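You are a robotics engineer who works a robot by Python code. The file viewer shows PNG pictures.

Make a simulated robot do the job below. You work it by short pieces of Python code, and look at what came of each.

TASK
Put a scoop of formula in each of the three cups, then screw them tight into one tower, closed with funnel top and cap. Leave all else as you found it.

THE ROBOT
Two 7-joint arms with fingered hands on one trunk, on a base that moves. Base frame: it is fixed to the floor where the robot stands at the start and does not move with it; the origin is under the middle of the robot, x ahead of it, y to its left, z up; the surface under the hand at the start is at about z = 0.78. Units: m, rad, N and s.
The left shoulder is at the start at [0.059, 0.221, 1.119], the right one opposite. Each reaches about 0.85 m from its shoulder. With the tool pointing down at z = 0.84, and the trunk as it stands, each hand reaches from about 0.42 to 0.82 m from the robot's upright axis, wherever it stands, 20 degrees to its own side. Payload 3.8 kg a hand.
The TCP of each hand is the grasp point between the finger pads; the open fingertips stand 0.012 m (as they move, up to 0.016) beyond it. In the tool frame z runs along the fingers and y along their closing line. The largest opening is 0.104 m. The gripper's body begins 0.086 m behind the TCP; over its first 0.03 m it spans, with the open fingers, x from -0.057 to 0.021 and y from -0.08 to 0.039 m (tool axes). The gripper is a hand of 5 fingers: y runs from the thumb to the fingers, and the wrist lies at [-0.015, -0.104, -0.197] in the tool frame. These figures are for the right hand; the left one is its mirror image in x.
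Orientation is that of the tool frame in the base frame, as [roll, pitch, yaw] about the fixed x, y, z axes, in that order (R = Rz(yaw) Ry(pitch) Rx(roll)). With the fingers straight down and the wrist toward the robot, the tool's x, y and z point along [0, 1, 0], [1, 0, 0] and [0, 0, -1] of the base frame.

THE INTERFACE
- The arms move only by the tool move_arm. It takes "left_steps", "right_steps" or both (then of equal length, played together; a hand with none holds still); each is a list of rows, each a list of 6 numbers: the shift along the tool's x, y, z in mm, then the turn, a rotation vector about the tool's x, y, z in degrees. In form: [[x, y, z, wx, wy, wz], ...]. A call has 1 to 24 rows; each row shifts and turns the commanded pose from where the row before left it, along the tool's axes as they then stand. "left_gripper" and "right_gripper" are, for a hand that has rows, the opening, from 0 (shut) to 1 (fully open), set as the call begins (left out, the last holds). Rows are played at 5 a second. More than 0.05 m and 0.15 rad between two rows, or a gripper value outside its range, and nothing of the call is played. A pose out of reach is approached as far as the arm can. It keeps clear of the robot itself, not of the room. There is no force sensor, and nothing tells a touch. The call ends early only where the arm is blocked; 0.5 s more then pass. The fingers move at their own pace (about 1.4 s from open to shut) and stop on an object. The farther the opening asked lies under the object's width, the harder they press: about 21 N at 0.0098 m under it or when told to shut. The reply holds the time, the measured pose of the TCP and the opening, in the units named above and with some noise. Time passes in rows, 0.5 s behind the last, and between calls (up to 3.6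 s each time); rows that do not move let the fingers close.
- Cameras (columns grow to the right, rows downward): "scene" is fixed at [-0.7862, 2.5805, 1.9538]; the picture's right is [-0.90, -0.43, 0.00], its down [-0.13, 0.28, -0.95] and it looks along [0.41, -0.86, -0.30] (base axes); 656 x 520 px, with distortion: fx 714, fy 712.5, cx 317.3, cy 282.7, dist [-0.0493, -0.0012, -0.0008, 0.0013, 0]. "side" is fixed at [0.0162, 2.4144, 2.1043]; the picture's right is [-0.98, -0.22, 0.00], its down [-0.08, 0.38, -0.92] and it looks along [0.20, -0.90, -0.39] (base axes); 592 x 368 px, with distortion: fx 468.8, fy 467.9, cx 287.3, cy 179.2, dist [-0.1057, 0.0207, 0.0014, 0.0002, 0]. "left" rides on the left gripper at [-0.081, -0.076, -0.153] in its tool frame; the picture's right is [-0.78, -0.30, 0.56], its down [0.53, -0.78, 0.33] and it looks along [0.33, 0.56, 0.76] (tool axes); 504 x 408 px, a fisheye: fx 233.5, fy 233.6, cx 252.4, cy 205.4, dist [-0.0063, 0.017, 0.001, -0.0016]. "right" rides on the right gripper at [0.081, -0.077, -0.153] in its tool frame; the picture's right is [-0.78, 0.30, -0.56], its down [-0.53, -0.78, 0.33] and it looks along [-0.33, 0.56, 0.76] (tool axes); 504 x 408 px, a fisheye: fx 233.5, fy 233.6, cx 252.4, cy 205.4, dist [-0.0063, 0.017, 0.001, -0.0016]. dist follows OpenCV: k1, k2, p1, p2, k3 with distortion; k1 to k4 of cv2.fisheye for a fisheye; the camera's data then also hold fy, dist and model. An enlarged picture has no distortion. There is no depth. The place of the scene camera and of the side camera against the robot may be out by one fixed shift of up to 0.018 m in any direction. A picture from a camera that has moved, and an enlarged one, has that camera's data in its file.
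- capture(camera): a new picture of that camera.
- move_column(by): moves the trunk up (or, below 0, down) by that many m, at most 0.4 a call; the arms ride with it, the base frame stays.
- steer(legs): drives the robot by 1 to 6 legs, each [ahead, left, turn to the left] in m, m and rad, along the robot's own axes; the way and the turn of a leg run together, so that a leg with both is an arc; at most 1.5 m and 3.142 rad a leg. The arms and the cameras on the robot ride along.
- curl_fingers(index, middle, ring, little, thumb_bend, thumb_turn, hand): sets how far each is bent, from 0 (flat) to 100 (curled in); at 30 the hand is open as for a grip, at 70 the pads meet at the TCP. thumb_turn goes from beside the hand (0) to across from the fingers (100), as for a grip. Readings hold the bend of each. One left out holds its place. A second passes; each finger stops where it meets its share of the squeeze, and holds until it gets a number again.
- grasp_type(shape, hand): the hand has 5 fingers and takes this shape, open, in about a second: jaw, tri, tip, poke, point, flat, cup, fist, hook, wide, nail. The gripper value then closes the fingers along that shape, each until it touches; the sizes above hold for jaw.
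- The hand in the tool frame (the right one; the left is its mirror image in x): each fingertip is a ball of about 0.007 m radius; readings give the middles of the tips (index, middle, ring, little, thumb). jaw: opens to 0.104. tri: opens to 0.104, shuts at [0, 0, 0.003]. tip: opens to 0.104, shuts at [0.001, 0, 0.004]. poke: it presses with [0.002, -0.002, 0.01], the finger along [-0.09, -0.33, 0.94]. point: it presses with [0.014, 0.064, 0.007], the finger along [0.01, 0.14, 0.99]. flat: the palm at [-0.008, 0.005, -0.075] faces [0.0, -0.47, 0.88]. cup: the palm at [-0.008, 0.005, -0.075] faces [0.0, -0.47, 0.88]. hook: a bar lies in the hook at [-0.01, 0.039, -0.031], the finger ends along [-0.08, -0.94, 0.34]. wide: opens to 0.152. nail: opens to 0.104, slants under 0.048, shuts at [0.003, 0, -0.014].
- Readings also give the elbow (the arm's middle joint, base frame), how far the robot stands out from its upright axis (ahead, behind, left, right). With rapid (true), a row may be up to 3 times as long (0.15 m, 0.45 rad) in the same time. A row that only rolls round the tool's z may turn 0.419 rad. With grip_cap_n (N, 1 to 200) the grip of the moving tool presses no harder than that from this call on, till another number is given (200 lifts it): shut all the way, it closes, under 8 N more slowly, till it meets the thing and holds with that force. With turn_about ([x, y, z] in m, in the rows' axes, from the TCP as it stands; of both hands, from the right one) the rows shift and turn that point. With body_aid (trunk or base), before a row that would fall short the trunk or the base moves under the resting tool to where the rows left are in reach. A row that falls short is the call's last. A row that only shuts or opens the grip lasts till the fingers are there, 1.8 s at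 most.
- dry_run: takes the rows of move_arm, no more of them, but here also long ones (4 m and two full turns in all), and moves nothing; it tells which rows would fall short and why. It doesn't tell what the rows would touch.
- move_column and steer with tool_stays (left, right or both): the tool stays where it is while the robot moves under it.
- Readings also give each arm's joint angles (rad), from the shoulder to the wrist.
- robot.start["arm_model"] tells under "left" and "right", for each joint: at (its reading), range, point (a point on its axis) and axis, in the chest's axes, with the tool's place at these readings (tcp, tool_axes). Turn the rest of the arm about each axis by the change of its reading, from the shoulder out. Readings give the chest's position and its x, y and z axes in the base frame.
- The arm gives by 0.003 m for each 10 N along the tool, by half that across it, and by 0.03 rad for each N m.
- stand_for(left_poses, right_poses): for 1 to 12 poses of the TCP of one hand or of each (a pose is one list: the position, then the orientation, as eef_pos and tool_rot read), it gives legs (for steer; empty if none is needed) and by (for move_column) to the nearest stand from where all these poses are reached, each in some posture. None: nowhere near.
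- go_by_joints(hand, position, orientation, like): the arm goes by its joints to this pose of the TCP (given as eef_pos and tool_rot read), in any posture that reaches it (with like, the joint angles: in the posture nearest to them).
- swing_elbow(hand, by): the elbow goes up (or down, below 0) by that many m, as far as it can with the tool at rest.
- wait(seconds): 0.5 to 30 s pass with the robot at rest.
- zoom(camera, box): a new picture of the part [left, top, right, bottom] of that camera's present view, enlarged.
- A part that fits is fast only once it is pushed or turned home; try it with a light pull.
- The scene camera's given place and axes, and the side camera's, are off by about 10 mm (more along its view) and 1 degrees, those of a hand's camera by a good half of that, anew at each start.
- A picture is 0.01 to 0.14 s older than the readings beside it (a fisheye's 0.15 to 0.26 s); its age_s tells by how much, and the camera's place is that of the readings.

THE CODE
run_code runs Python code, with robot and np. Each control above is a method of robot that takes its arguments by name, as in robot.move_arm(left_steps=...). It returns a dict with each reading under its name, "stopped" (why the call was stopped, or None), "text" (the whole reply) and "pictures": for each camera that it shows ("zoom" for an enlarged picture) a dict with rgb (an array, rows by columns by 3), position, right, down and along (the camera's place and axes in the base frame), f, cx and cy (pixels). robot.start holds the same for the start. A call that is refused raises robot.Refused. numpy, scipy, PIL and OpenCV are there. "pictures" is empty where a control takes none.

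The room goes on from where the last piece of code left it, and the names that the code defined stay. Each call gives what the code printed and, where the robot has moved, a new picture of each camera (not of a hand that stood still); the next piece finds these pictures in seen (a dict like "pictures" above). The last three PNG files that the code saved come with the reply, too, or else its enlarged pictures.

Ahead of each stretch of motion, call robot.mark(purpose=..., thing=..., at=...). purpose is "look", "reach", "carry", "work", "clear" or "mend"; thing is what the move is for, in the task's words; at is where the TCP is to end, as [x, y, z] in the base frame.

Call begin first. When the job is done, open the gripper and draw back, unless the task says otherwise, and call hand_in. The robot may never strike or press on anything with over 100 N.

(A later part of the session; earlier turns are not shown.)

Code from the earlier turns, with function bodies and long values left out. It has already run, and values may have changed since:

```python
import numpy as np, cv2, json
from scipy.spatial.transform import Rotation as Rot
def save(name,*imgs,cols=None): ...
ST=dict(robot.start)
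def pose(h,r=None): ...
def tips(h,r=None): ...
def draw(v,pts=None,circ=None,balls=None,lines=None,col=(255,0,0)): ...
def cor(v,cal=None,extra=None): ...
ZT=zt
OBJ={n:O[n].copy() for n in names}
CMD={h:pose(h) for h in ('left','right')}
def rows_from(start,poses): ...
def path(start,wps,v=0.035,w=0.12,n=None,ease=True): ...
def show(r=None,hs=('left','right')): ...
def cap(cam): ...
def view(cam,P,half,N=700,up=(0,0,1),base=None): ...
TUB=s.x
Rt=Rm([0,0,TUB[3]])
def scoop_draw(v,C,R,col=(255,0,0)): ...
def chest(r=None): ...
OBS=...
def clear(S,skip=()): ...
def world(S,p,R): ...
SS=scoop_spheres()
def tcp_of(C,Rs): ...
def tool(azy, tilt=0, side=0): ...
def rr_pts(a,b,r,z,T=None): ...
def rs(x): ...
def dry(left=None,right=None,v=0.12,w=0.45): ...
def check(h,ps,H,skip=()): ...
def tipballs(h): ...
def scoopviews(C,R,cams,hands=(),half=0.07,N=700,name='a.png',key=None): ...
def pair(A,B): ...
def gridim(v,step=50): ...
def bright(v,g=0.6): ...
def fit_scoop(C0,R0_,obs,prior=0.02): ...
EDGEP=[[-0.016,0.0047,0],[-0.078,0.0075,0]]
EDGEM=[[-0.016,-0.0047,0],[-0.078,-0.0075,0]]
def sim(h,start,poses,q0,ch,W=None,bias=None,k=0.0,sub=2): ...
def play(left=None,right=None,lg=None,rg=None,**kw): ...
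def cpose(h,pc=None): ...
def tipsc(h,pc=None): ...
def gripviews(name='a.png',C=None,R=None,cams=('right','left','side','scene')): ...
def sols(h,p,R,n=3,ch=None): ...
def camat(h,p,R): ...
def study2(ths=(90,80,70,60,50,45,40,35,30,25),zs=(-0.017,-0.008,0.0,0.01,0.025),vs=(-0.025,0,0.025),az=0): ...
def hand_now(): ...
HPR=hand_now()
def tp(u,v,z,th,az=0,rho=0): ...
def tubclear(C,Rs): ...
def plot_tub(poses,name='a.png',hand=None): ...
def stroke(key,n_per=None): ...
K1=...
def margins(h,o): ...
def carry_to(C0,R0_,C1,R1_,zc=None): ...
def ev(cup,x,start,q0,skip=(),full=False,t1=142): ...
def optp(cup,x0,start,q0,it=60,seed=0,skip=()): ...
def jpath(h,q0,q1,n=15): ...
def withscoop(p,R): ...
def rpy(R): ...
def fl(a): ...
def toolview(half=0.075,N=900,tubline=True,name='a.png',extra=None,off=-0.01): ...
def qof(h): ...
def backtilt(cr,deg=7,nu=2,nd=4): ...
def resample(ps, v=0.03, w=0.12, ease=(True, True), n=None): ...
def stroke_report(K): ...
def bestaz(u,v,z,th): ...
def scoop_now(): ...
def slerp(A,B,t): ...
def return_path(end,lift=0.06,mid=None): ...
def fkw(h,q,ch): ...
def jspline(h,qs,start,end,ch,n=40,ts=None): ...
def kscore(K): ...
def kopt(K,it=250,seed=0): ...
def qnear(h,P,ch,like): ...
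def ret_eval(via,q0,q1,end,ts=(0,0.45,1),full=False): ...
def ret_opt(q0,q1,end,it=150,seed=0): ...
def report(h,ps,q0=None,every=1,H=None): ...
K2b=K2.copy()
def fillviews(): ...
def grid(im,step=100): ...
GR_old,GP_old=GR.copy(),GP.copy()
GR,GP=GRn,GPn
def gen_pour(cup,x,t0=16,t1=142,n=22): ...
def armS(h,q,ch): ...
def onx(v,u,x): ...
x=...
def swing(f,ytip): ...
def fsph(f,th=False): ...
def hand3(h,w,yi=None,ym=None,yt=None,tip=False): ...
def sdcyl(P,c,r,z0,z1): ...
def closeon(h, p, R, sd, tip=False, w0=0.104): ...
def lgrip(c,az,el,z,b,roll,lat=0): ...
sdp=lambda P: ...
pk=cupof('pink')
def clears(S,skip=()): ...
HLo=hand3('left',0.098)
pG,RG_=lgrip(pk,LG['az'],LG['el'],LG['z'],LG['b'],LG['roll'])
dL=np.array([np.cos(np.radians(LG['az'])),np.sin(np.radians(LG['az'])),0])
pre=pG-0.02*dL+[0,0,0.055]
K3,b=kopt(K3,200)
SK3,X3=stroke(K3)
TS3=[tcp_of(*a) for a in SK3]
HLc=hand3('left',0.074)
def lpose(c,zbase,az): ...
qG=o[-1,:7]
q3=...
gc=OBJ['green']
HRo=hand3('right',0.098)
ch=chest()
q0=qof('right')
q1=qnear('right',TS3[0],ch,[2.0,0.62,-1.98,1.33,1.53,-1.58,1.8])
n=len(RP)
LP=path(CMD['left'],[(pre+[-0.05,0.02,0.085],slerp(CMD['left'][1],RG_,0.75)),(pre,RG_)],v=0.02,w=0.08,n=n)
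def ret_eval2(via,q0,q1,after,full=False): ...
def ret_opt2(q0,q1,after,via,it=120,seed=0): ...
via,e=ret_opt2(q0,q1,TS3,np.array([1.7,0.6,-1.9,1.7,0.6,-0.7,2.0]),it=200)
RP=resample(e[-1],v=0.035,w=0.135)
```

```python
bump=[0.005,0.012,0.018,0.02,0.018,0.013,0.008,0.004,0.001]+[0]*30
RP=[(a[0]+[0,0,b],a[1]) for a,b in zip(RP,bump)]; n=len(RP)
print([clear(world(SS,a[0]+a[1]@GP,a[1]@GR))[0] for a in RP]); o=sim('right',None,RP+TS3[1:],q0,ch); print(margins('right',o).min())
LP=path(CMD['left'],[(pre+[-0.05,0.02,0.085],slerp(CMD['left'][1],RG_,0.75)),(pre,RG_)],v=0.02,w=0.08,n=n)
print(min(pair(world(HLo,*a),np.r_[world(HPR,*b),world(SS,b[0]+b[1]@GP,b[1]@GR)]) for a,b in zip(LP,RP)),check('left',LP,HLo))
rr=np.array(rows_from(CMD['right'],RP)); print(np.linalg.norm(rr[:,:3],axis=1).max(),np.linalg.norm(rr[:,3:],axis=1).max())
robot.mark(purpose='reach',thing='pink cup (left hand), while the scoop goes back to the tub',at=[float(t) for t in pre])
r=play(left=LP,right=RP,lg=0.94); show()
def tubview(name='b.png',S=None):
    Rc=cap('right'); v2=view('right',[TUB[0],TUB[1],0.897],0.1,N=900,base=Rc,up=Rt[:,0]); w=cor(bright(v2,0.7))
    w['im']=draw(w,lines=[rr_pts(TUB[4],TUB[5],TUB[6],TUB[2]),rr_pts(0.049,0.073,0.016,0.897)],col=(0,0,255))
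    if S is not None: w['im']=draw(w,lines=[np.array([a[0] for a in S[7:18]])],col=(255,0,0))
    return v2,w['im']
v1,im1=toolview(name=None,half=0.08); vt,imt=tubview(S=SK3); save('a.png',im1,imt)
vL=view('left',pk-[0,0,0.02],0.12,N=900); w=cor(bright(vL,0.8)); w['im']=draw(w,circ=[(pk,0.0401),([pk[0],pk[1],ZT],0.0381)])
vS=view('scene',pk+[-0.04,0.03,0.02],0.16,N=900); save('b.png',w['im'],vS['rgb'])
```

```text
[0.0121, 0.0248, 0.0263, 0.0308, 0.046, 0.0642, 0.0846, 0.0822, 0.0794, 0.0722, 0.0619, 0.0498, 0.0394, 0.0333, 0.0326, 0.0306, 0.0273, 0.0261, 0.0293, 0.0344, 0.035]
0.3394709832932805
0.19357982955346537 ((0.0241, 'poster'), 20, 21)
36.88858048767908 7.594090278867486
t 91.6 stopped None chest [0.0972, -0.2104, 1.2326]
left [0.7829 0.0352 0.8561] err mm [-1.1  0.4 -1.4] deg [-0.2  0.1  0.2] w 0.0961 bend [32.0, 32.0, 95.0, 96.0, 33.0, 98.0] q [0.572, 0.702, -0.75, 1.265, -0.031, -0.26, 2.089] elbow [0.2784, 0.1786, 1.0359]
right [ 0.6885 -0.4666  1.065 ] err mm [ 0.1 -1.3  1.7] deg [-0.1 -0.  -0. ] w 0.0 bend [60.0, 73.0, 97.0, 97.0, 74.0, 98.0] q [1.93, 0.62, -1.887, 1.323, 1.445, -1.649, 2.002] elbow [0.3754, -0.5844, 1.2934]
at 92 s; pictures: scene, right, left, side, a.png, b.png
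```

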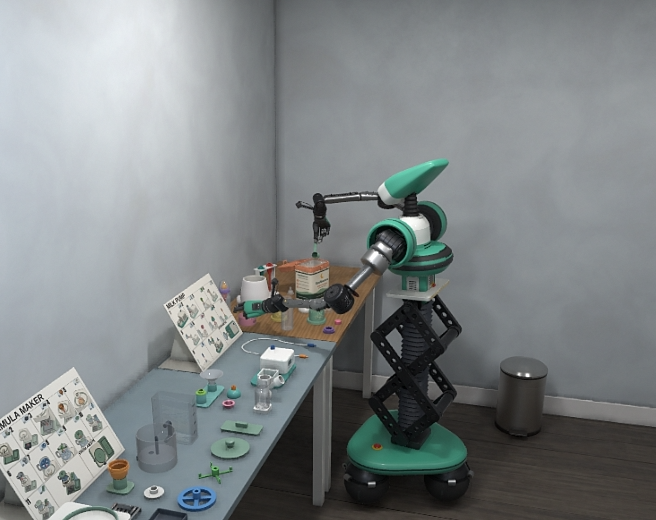

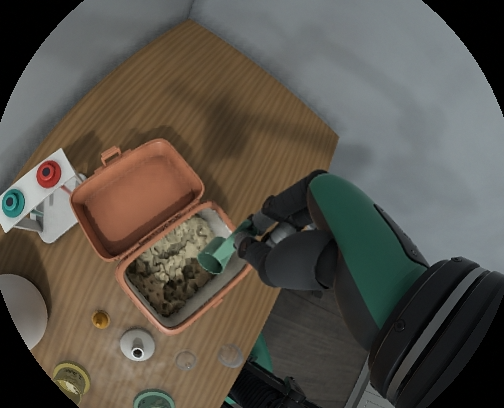

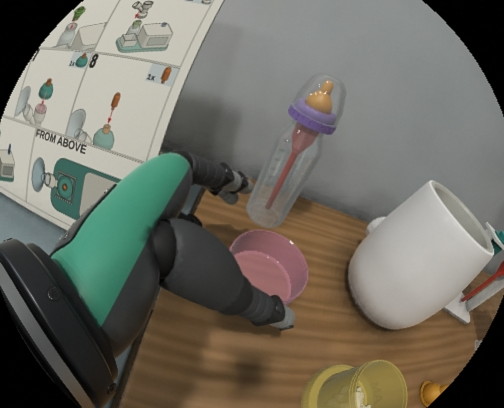

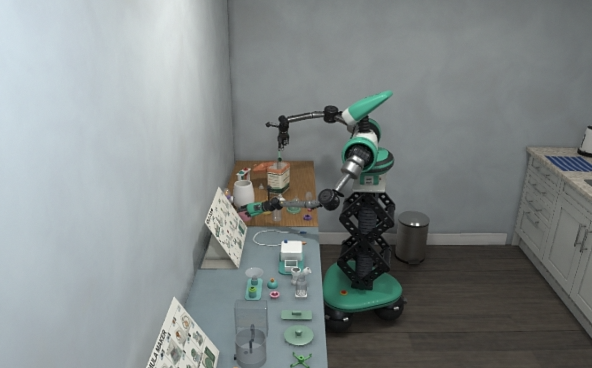

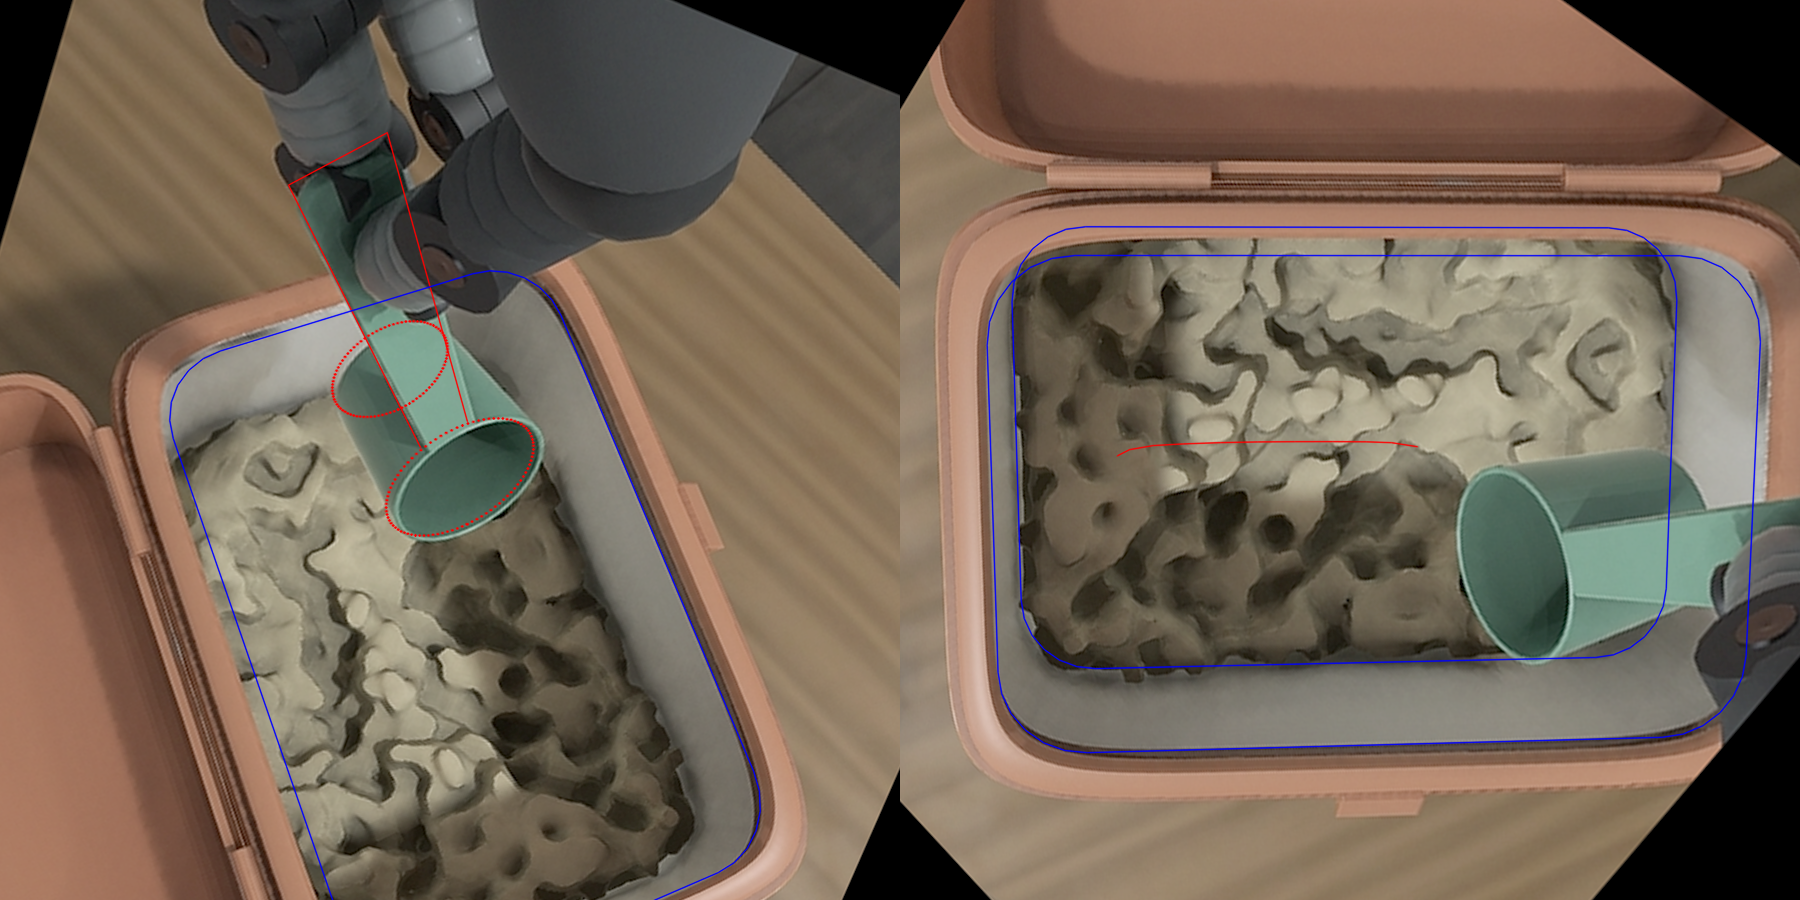

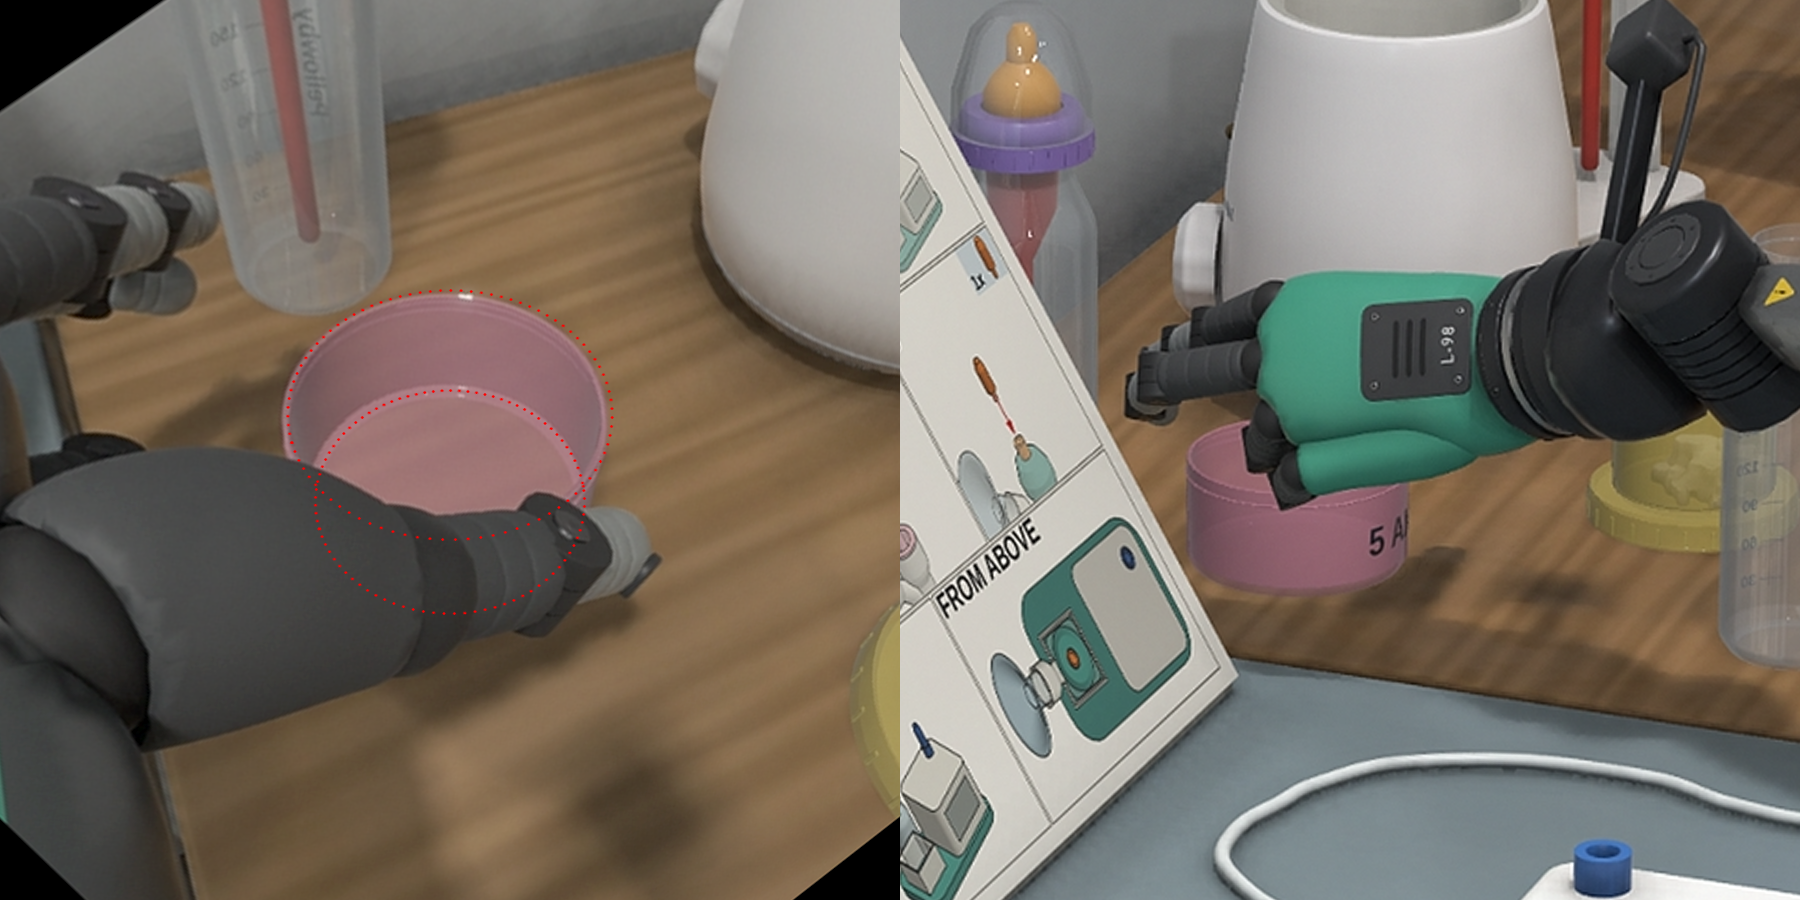

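```python
Rc=cap('right'); p,R=cpose('right',Rc); C,Rs=p+R@GP,R@GR
vA=view('right',C-0.025*Rs[:,0],0.055,N=1000,base=Rc,up=-R[:,2])
vB=view('scene',C-0.025*Rs[:,0],0.07,N=900); 
save('c.png',grid(bright(vA,0.7)['rgb']),grid(vB['rgb']))
vC=view('side',C-0.04*Rs[:,0],0.08,N=900); save('d.png',scoop_draw(cor(vB),C,Rs),scoop_draw(cor(vC),C,Rs))
print(ST['right_fingertips'],ST['left_fingertips'])
```

```text
[[0.0069, 0.0161, 0.0066], [-0.0113, 0.0005, 0.0005], [-0.0241, -0.0132, -0.0579], [-0.0354, -0.0122, -0.0622], [0.0099, 0.0067, -0.0018]] [[-0.0094, 0.0561, 0.0044], [0.0077, 0.0557, 0.0039], [0.0249, -0.007, -0.0553], [0.0371, -0.0087, -0.0618], [0.0001, -0.0568, 0.0019]]
at 92 s; pictures: c.png, d.png
```

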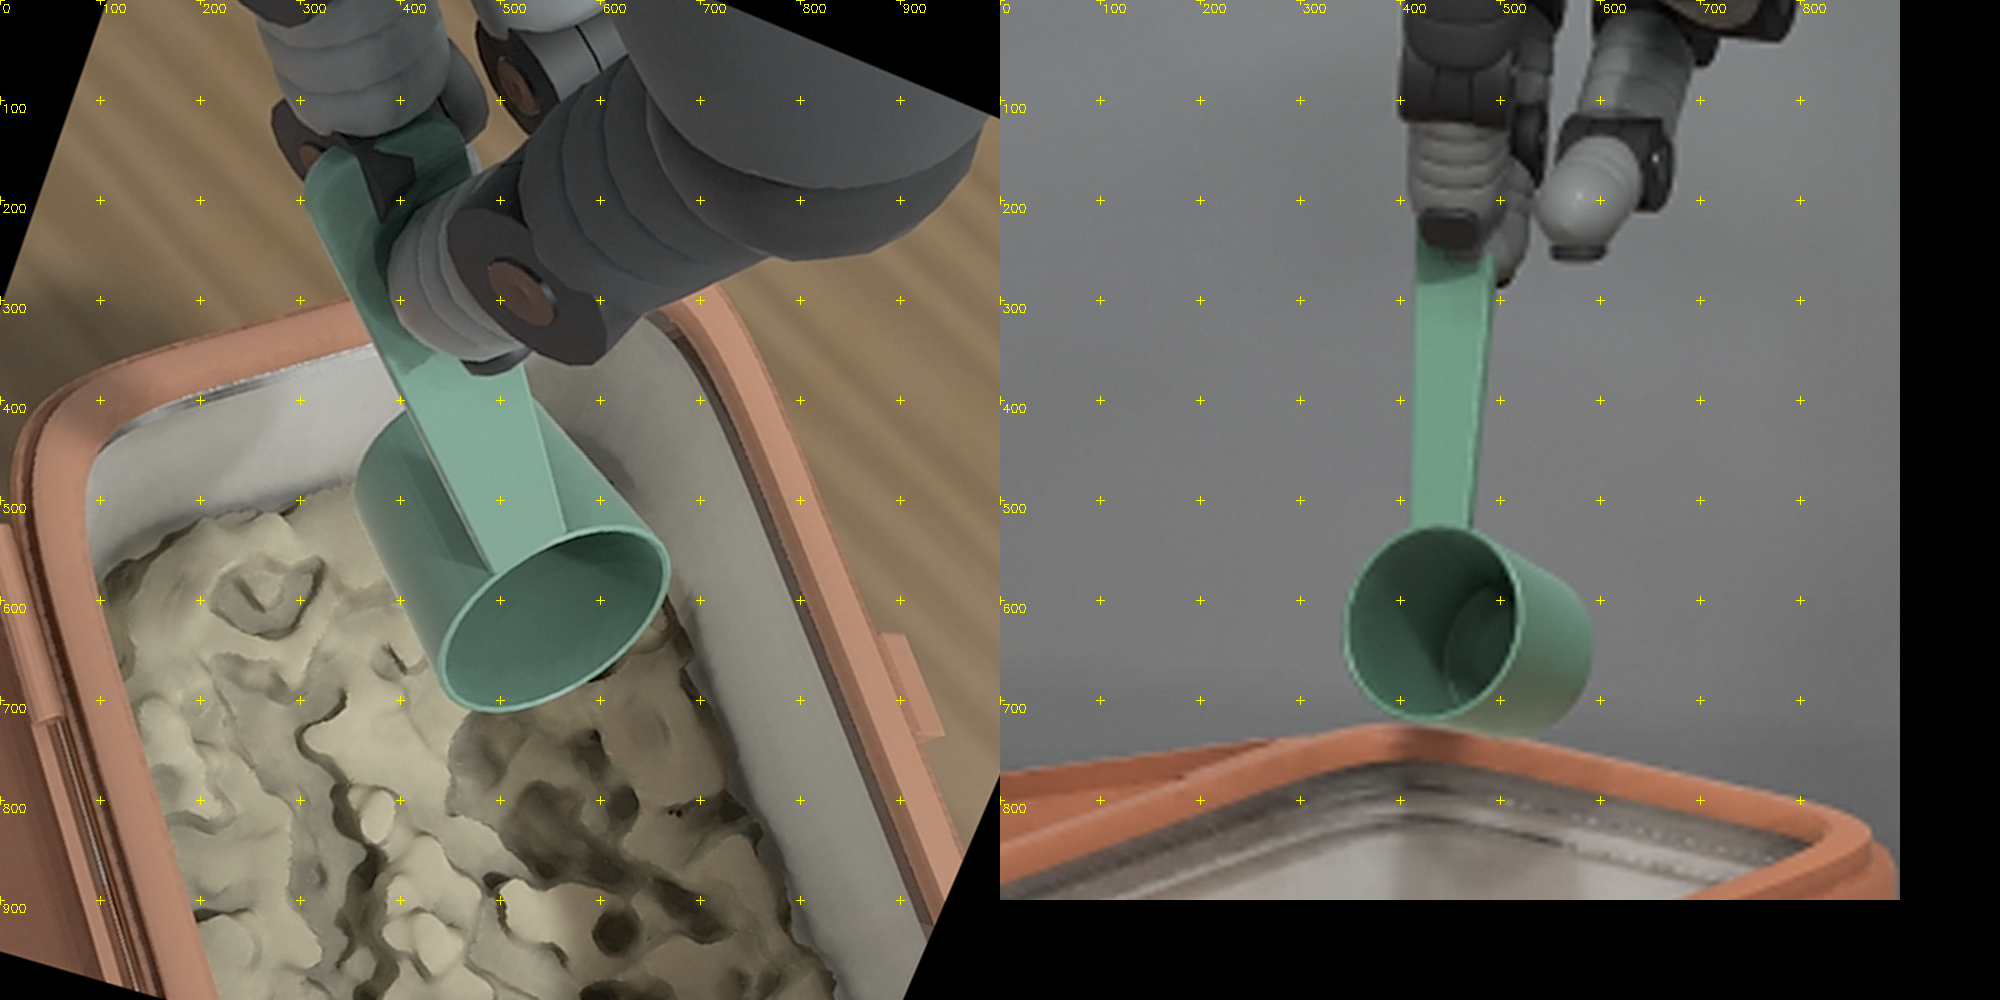

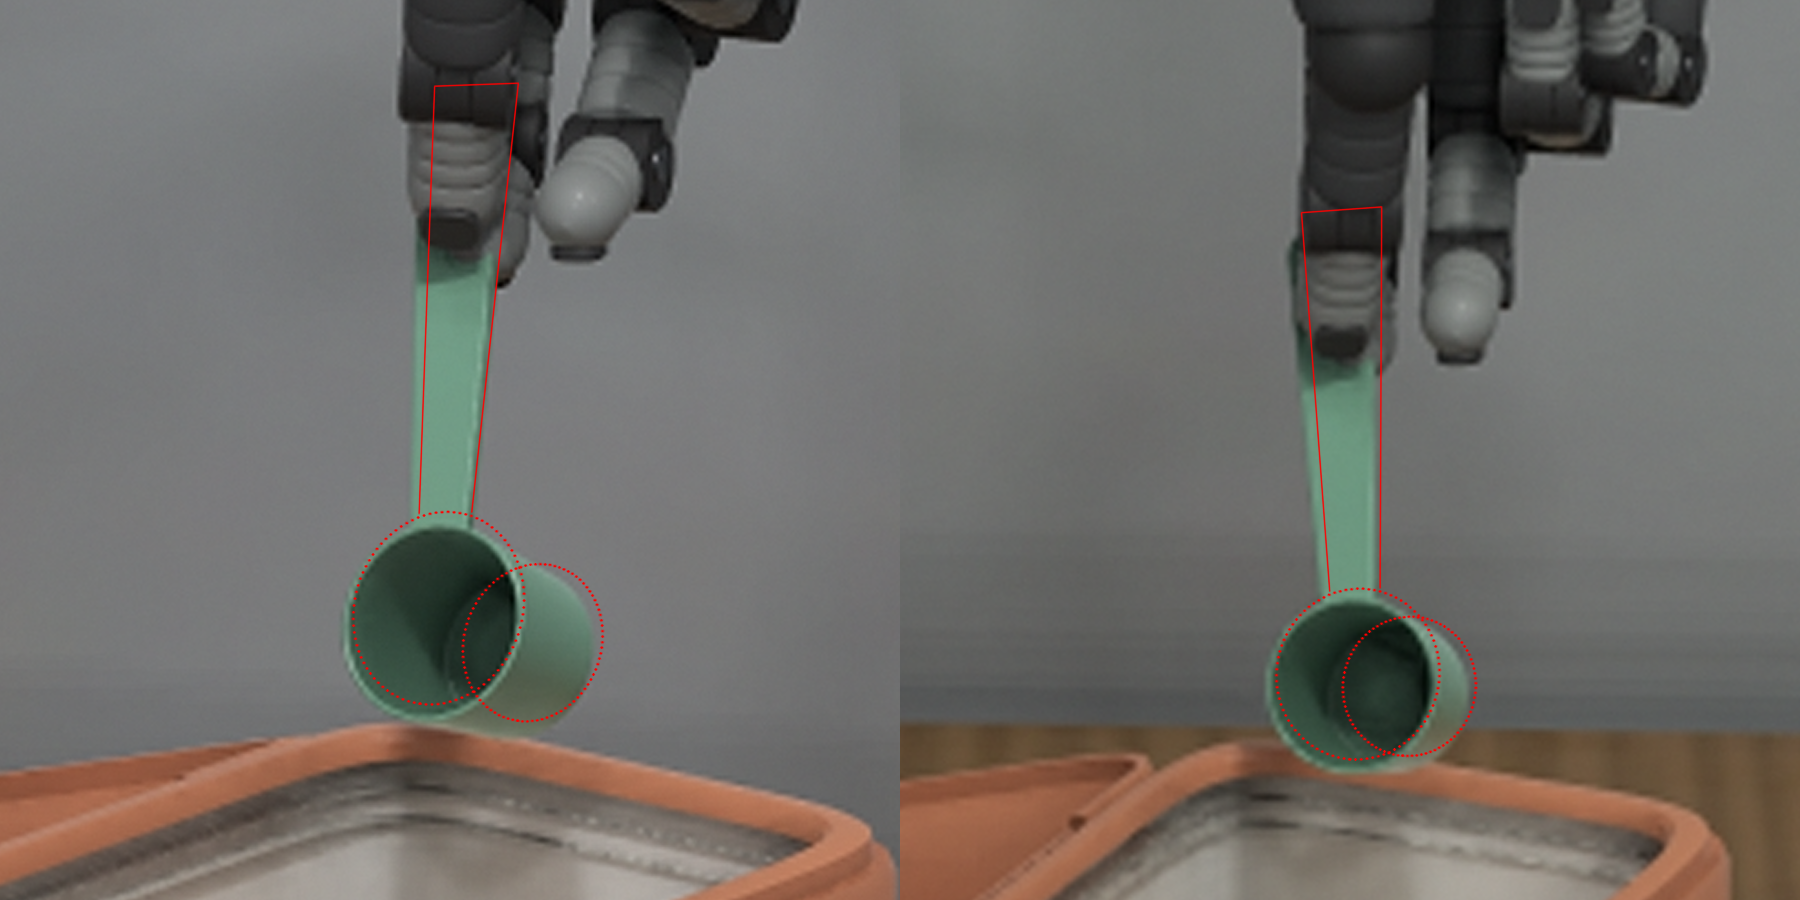

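```python
obs=[(vA,'rim',[437,670,525,713],0.0003),(vA,'bot',[355,None,None,None],0.0005),
     (vA,'line',(EDGEM,[(492,568),(400,385),(312,215)]),0.0003),(vA,'line',(EDGEP,[(569,528),(525,368)]),0.0003),
     (vA,'end',np.array([375,128]),0.001),
     (vB,'rim',[343,522,523,719],0.0012),(vB,'bot',[None,593,None,738],0.0012)]
C1,R1=fit_scoop(C,Rs,obs)
GPn=R.T@(C1-p); GRn=R.T@R1; print(GPn-GP,np.degrees(Rot.from_matrix(GR.T@GRn).as_rotvec()),np.degrees(Rot.from_matrix(GR_old.T@GRn).as_rotvec()))
GR,GP=GRn,GPn
for nm,(G,P_) in dict(old=(GR_old,GP_old),new=(GR,GP)).items():
    print(nm,'index',np.round((np.array(ST['right_fingertips'][0])-P_)@G,4),'thumb',np.round((np.array(ST['right_fingertips'][4])-P_)@G,4),'dip',np.round((HPR[9,:3]-P_)@G,4))
for v in (0.002,0.008):
  for az,rho in ((-8,0),(-8,6),(-4,4),(0,4),(0,8)):
    K=K3.copy(); K[:,1]=v; K[:,4]=az; K[:,5]=np.array([0.3,0.3,0.5,0.7,1,1.3,1.6,1.3,0.5])*rho; print(v,az,rho,np.round(kscore(K),4))
```

```text
res [ 1.3 -0.   0.5  0.1  0.3  0.2  0.2  1.1 -1.8 -1.6 -0.4  0.9  1.4  1.1 -1.  -1.1  1.6 -0.5]
[-0.0011 -0.0016  0.0007] [-1.478  -1.5477  0.7471] [ 0.1488 -2.0686  5.7426]
old index [-0.0608  0.0034 -0.0057] thumb [-0.0673  0.0033  0.0055] dip [-0.0785  0.0009 -0.0093]
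new index [-0.0618  0.0023 -0.0032] thumb [-0.0678  0.0029  0.0083] dip [-0.0798  0.0016 -0.0061]
0.002 -8 0 [ 0.0003 -0.0042  0.0068]
0.002 -8 6 [0.0052 0.001  0.0066]
0.002 -4 4 [0.0051 0.0007 0.0067]
0.002 0 4 [0.0084 0.004  0.0068]
0.002 0 8 [0.0142 0.01   0.0069]
0.008 -8 0 [ 0.0003 -0.0041  0.0068]
0.008 -8 6 [0.0095 0.0053 0.0066]
0.008 -4 4 [0.0097 0.0054 0.0067]
0.008 0 4 [0.0115 0.0071 0.0068]
0.008 0 8 [0.0128 0.0086 0.0069]
at 92 s; pictures: none, as the robot has not moved
```

```python
def latf(K):
    S,X=stroke(K); o=[]
    for a,b in zip(S[:-1],S[1:]):
        if a[0][2]<0.91 and a[0][2]-b[0][2]>-0.004:
            d=(a[0]-0.012*a[1][:,2])-(b[0]-0.012*b[1][:,2]); o.append(d@a[1][:,1]/np.linalg.norm(d))
    return np.array(o)
print('1',latf(K1).round(2)); print('2',latf(K2b).round(2))
def kscore3(K):
    s=kscore(K); l=latf(K); return min(s[1],0.009)+0.7*min(s[2],0.0065)-1.5e-5*np.abs(np.diff(K[:,4:6],axis=0)).sum()-0.03*np.mean(np.abs(l+0.08)),s[1],s[2]
K=K3.copy(); K[1:-1,1]=0.006; K[1:,4]=[-4,-6,-6,-5,-2,0,2,3]; K[1:,5]=[2,0,2,5,8,10,9,6]; K[2:5,2]=[0.887,0.885,0.889]
rng=np.random.default_rng(0); b=kscore3(K)
for k in range(200):
    Y=K.copy(); i=rng.integers(1,len(K)); w=np.exp(-0.5*((np.arange(len(K))-i)/rng.choice([0.4,1.0,2]))**2); w[0]=0
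    Y[:,4]+=w*rng.normal()*2.5; Y[:,5]+=w*rng.normal()*2.5; s=kscore3(Y)
    if s[0]>b[0]: K,b=Y,s
print(np.round(K,3),b,latf(K).round(2)); K3b=K
SK3,X3=stroke(K3b); TS3=[tcp_of(*a) for a in SK3]; ch=chest()
o=sim('right',None,TS3,qof('right'),ch); print(len(TS3),margins('right',o).min(0).round(2)); print(np.round(rows_from(CMD['right'],TS3[1:3]),1))
```

```text
1 [-0.06 -0.09 -0.12 -0.12 -0.13 -0.14 -0.15 -0.15 -0.14]
2 [0.34 0.41 0.4  0.39 0.41 0.44 0.44 0.41 0.37]
[[-0.015  0.     1.    66.     4.85   9.903  0.02 ]
 [-0.024  0.006  0.925 80.     3.842 -0.115  0.018]
 [-0.008  0.006  0.887 76.    -3.771 -0.578  0.01 ]
 [ 0.02   0.006  0.885 64.    -5.495  2.975  0.008]
 [ 0.044  0.006  0.889 50.    -7.195  9.056  0.008]
 [ 0.051  0.006  0.901 41.    -7.454 10.11   0.008]
 [ 0.05   0.006  0.923 33.    -7.309 10.999  0.01 ]
 [ 0.048  0.006  0.957 22.    -8.622  8.683  0.014]
 [ 0.042  0.     1.005 14.    -8.451  8.829  0.02 ]] (np.float64(0.012674394648932552), np.float64(0.009736147924727804), np.float64(0.006654471200261297)) [-0.04 -0.07 -0.09 -0.09 -0.08 -0.08 -0.08 -0.07 -0.06]
25 [1.04 0.83 0.52 0.95 1.07 0.34 0.5 ]
[[-1.   1.9 19.4 -7.7  1.6  2.2]
 [-2.1 -0.7 19.2 -5.   1.7  0.6]]
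at 92 s; pictures: none, as the robot has not moved
```

```python
vL2=view('left',[0.80,0.13,0.88],0.14,N=900); 
# sample the model's zero surface near its right edge
G=np.stack(np.meshgrid(np.arange(0.72,0.95,0.003),np.arange(0.08,0.17,0.003),np.arange(0.78,1.05,0.006)),-1).reshape(-1,3); d=OBS['poster'](G); Gs=G[np.abs(d)<0.0012]; print(len(Gs))
w=cor(vS); a=draw(w,pts=Gs[::2]); w2=cor(vL2); b=draw(w2,pts=Gs[::2]); save('a.png',a,b)
```

```text
809
at 92 s; pictures: a.png
```

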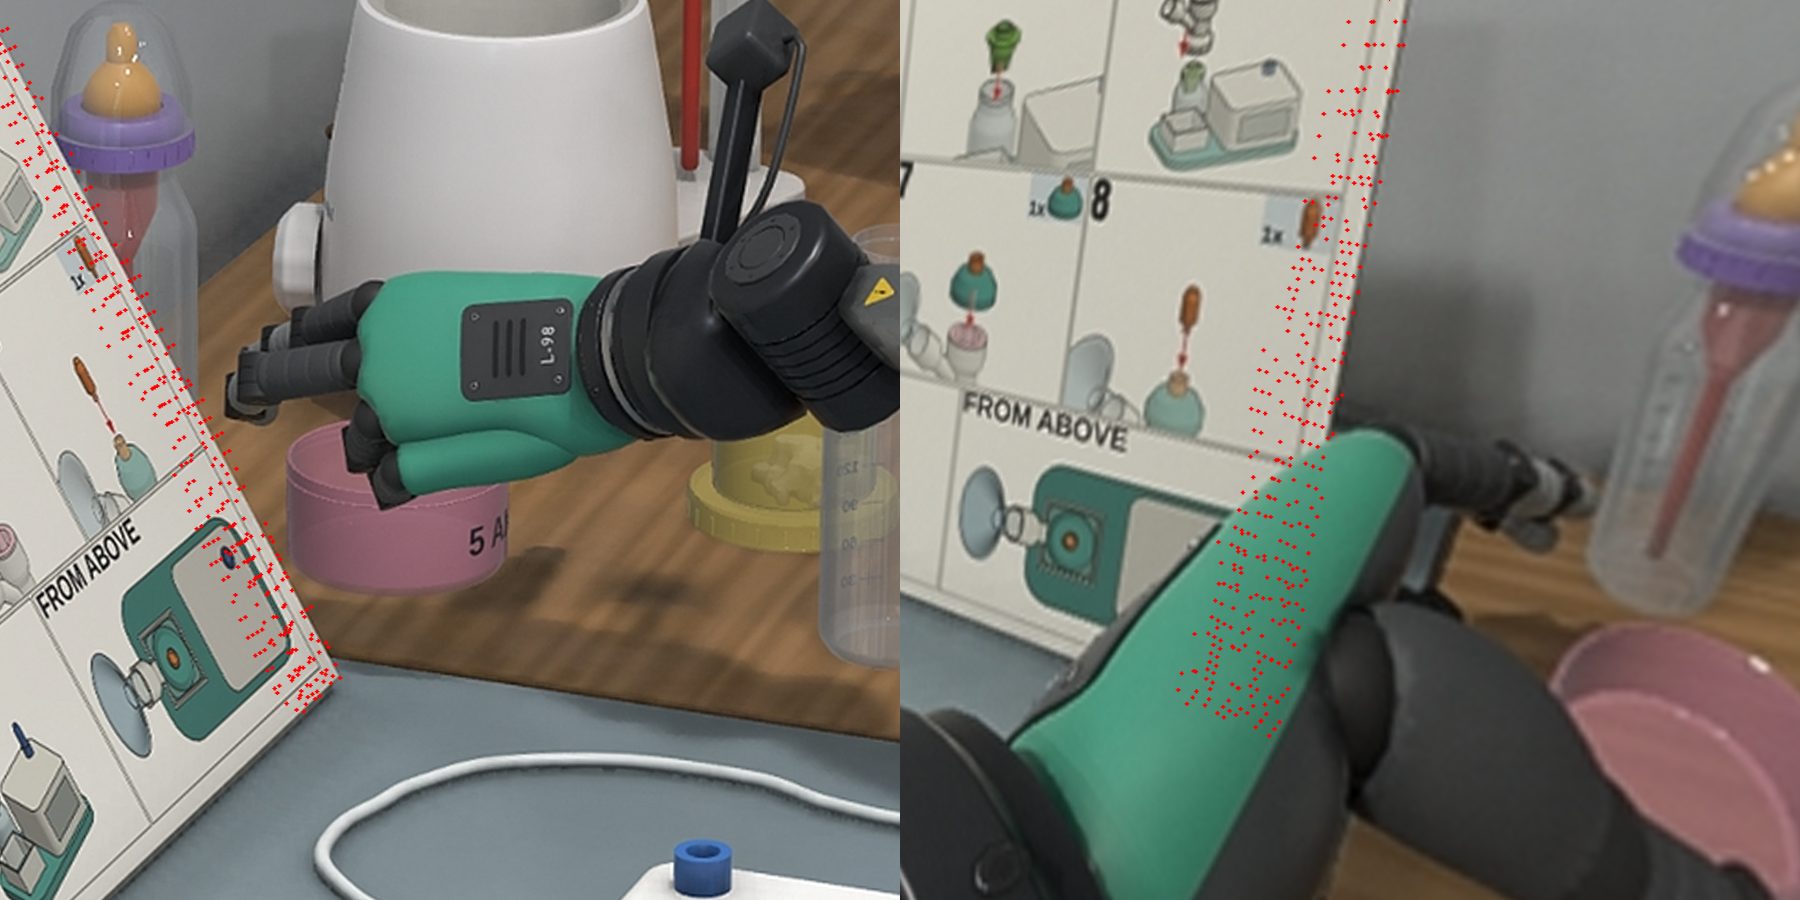

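```python
tgt=pG+[0.0003,0,0.0012]
LD=path(CMD['left'],[(tgt,RG_)],v=0.014)
robot.mark(purpose='reach',thing='pink cup',at=[float(t) for t in tgt])
r=play(left=LD); show()
pl,Rl=pose('left'); W=world(HLo,pl,Rl); print('table',(W[:,2]-W[:,3]).min()-ZT, np.round(tips('left')-[pk[0],pk[1],ZT],4))
vL=view('left',pk-[0,0,0.02],0.10,N=900); w=cor(bright(vL,0.8)); w['im']=draw(w,circ=[(pk,0.0401),([pk[0],pk[1],ZT],0.0381)])
vS=view('scene',pk+[-0.03,0.03,-0.01],0.11,N=900); save('b.png',w['im'],vS['rgb'])
```

```text
t 93.4 stopped None chest [0.0978, -0.2101, 1.2308]
left [0.7962 0.0195 0.8022] err mm [-1.7 -0.7 -1.5] deg [-0.2  0.1  0.2] w 0.0961 bend [32.0, 32.0, 95.0, 96.0, 33.0, 98.0] q [0.586, 0.499, -0.674, 0.986, -0.22, -0.122, 2.107] elbow [0.2995, 0.1282, 1.0102]
right [ 0.6876 -0.465   1.0635] err mm [-0.8  0.3  0.2] deg [-0.1 -0.  -0. ] w 0.0 bend [60.0, 73.0, 97.0, 97.0, 74.0, 98.0] q [1.934, 0.623, -1.885, 1.328, 1.443, -1.651, 2.002] elbow [0.3748, -0.5864, 1.294]
table 0.0018794008092415382 [[ 0.0401  0.0349  0.0331]
 [ 0.0347  0.0431  0.0191]
 [-0.0523  0.048   0.0308]
 [-0.0608  0.0567  0.024 ]
 [-0.0509 -0.0303  0.0155]]
at 93 s; pictures: scene, left, side, b.png
```

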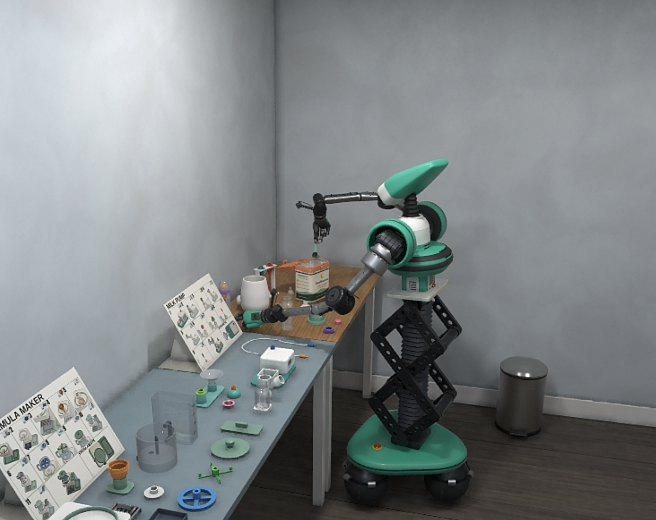

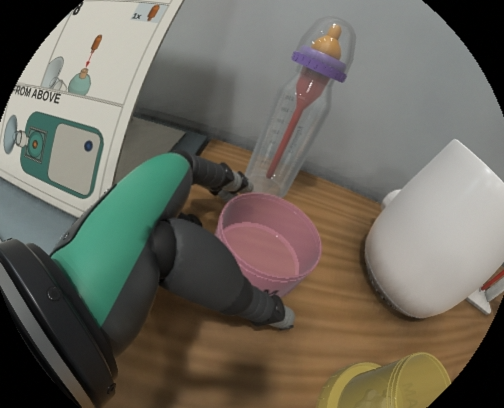

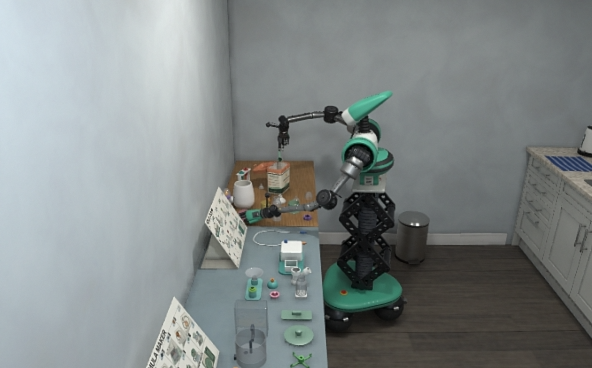

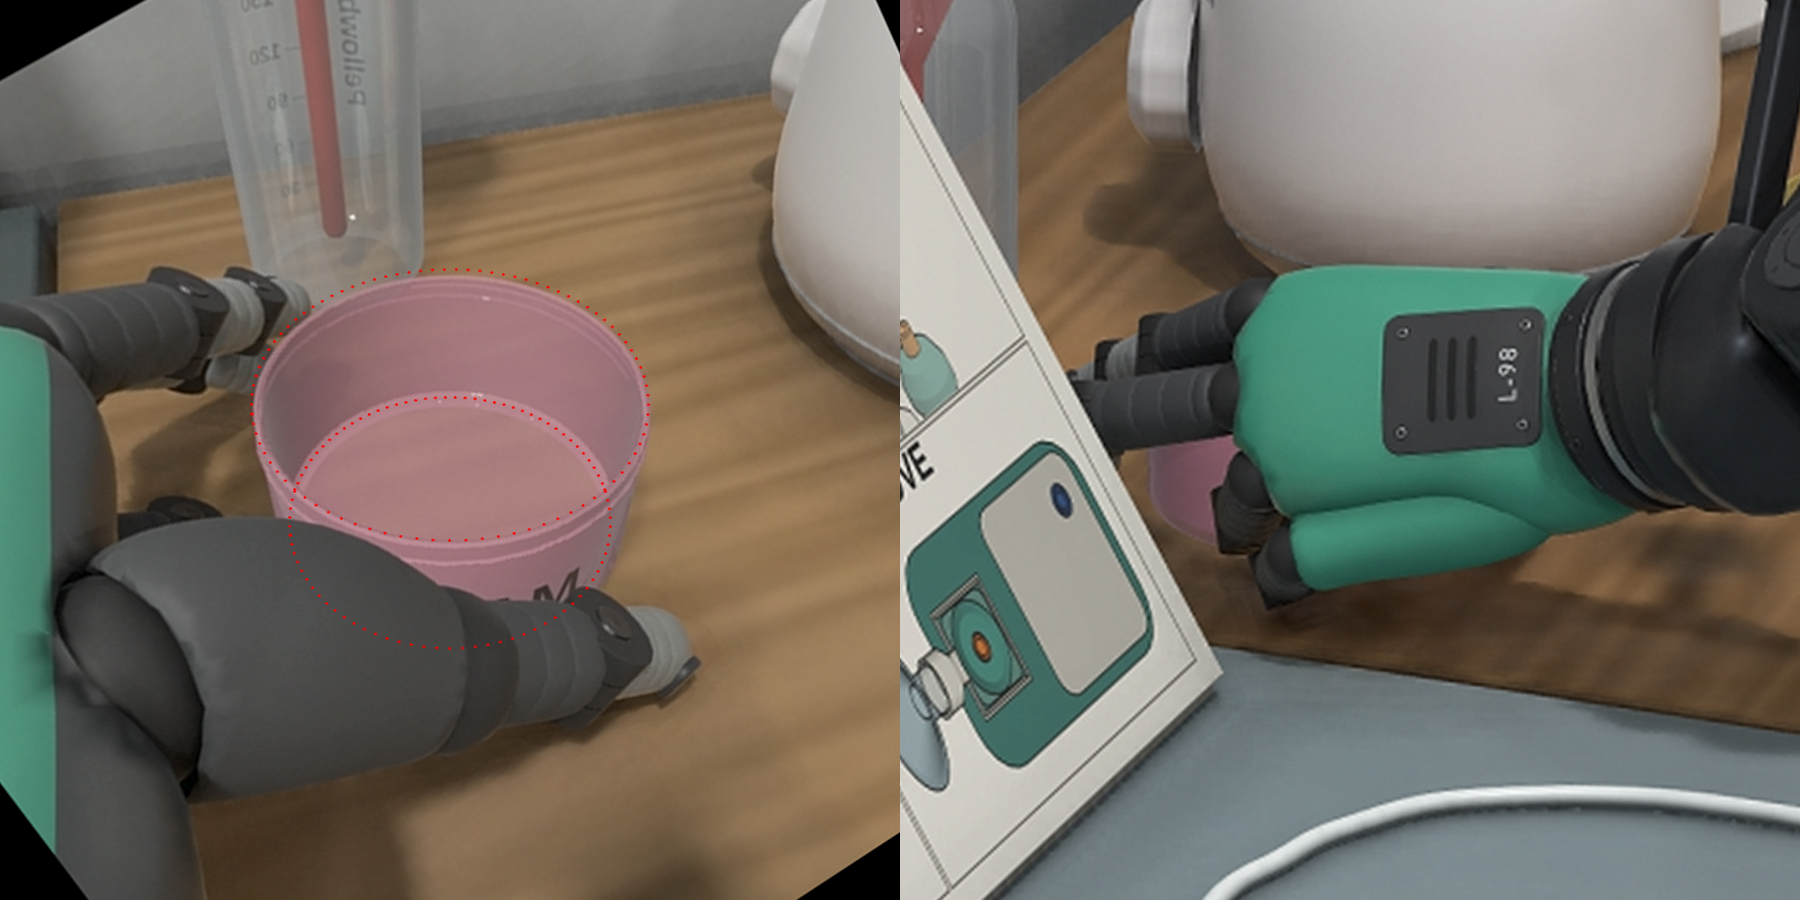

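```python
nL=np.array([-dL[1],dL[0],0]); t2=CMD['left'][0]+0.002*nL+0.0008*dL
robot.mark(purpose='reach',thing='grip the pink cup',at=[float(t) for t in t2])
r=play(left=[(t2,RG_)]*4,lg=0.0,grip_cap_n=10); show()
print(np.round(tips('left')-[pk[0],pk[1],ZT],4),ST['left_fingertips'])
vL=view('left',pk-[0,0,0.02],0.08,N=900); w=cor(bright(vL,0.8)); w['im']=draw(w,circ=[(pk,0.0401),([pk[0],pk[1],ZT],0.0381)])
vS=view('side',pk+[-0.02,0.02,-0.01],0.10,N=900); save('b.png',w['im'],vS['rgb'])
```

```text
t 94.7 stopped None chest [0.0978, -0.2101, 1.2308]
left [0.7986 0.0202 0.8014] err mm [-1.3 -0.7 -2.3] deg [-0.2  0.2  0.2] w 0.0772 bend [41.0, 43.0, 95.0, 96.0, 39.0, 98.0] q [0.595, 0.496, -0.675, 0.97, -0.218, -0.115, 2.107] elbow [0.3005, 0.1316, 1.0101]
right [ 0.6876 -0.465   1.0635] err mm [-0.8  0.3  0.2] deg [-0.1  0.  -0. ] w 0.0 bend [60.0, 73.0, 97.0, 97.0, 74.0, 98.0] q [1.934, 0.623, -1.885, 1.328, 1.443, -1.651, 2.002] elbow [0.3748, -0.5864, 1.294]
[[ 0.0341  0.0285  0.0311]
 [ 0.0255  0.0358  0.0158]
 [-0.0499  0.0487  0.0301]
 [-0.0584  0.0574  0.0233]
 [-0.042  -0.0254  0.015 ]] [[-0.0094, 0.045, 0.0046], [0.0093, 0.0415, 0.0035], [0.0249, -0.007, -0.0553], [0.0371, -0.0087, -0.0618], [0.0, -0.0491, 0.0029]]
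at 95 s; pictures: scene, left, side, b.png
```

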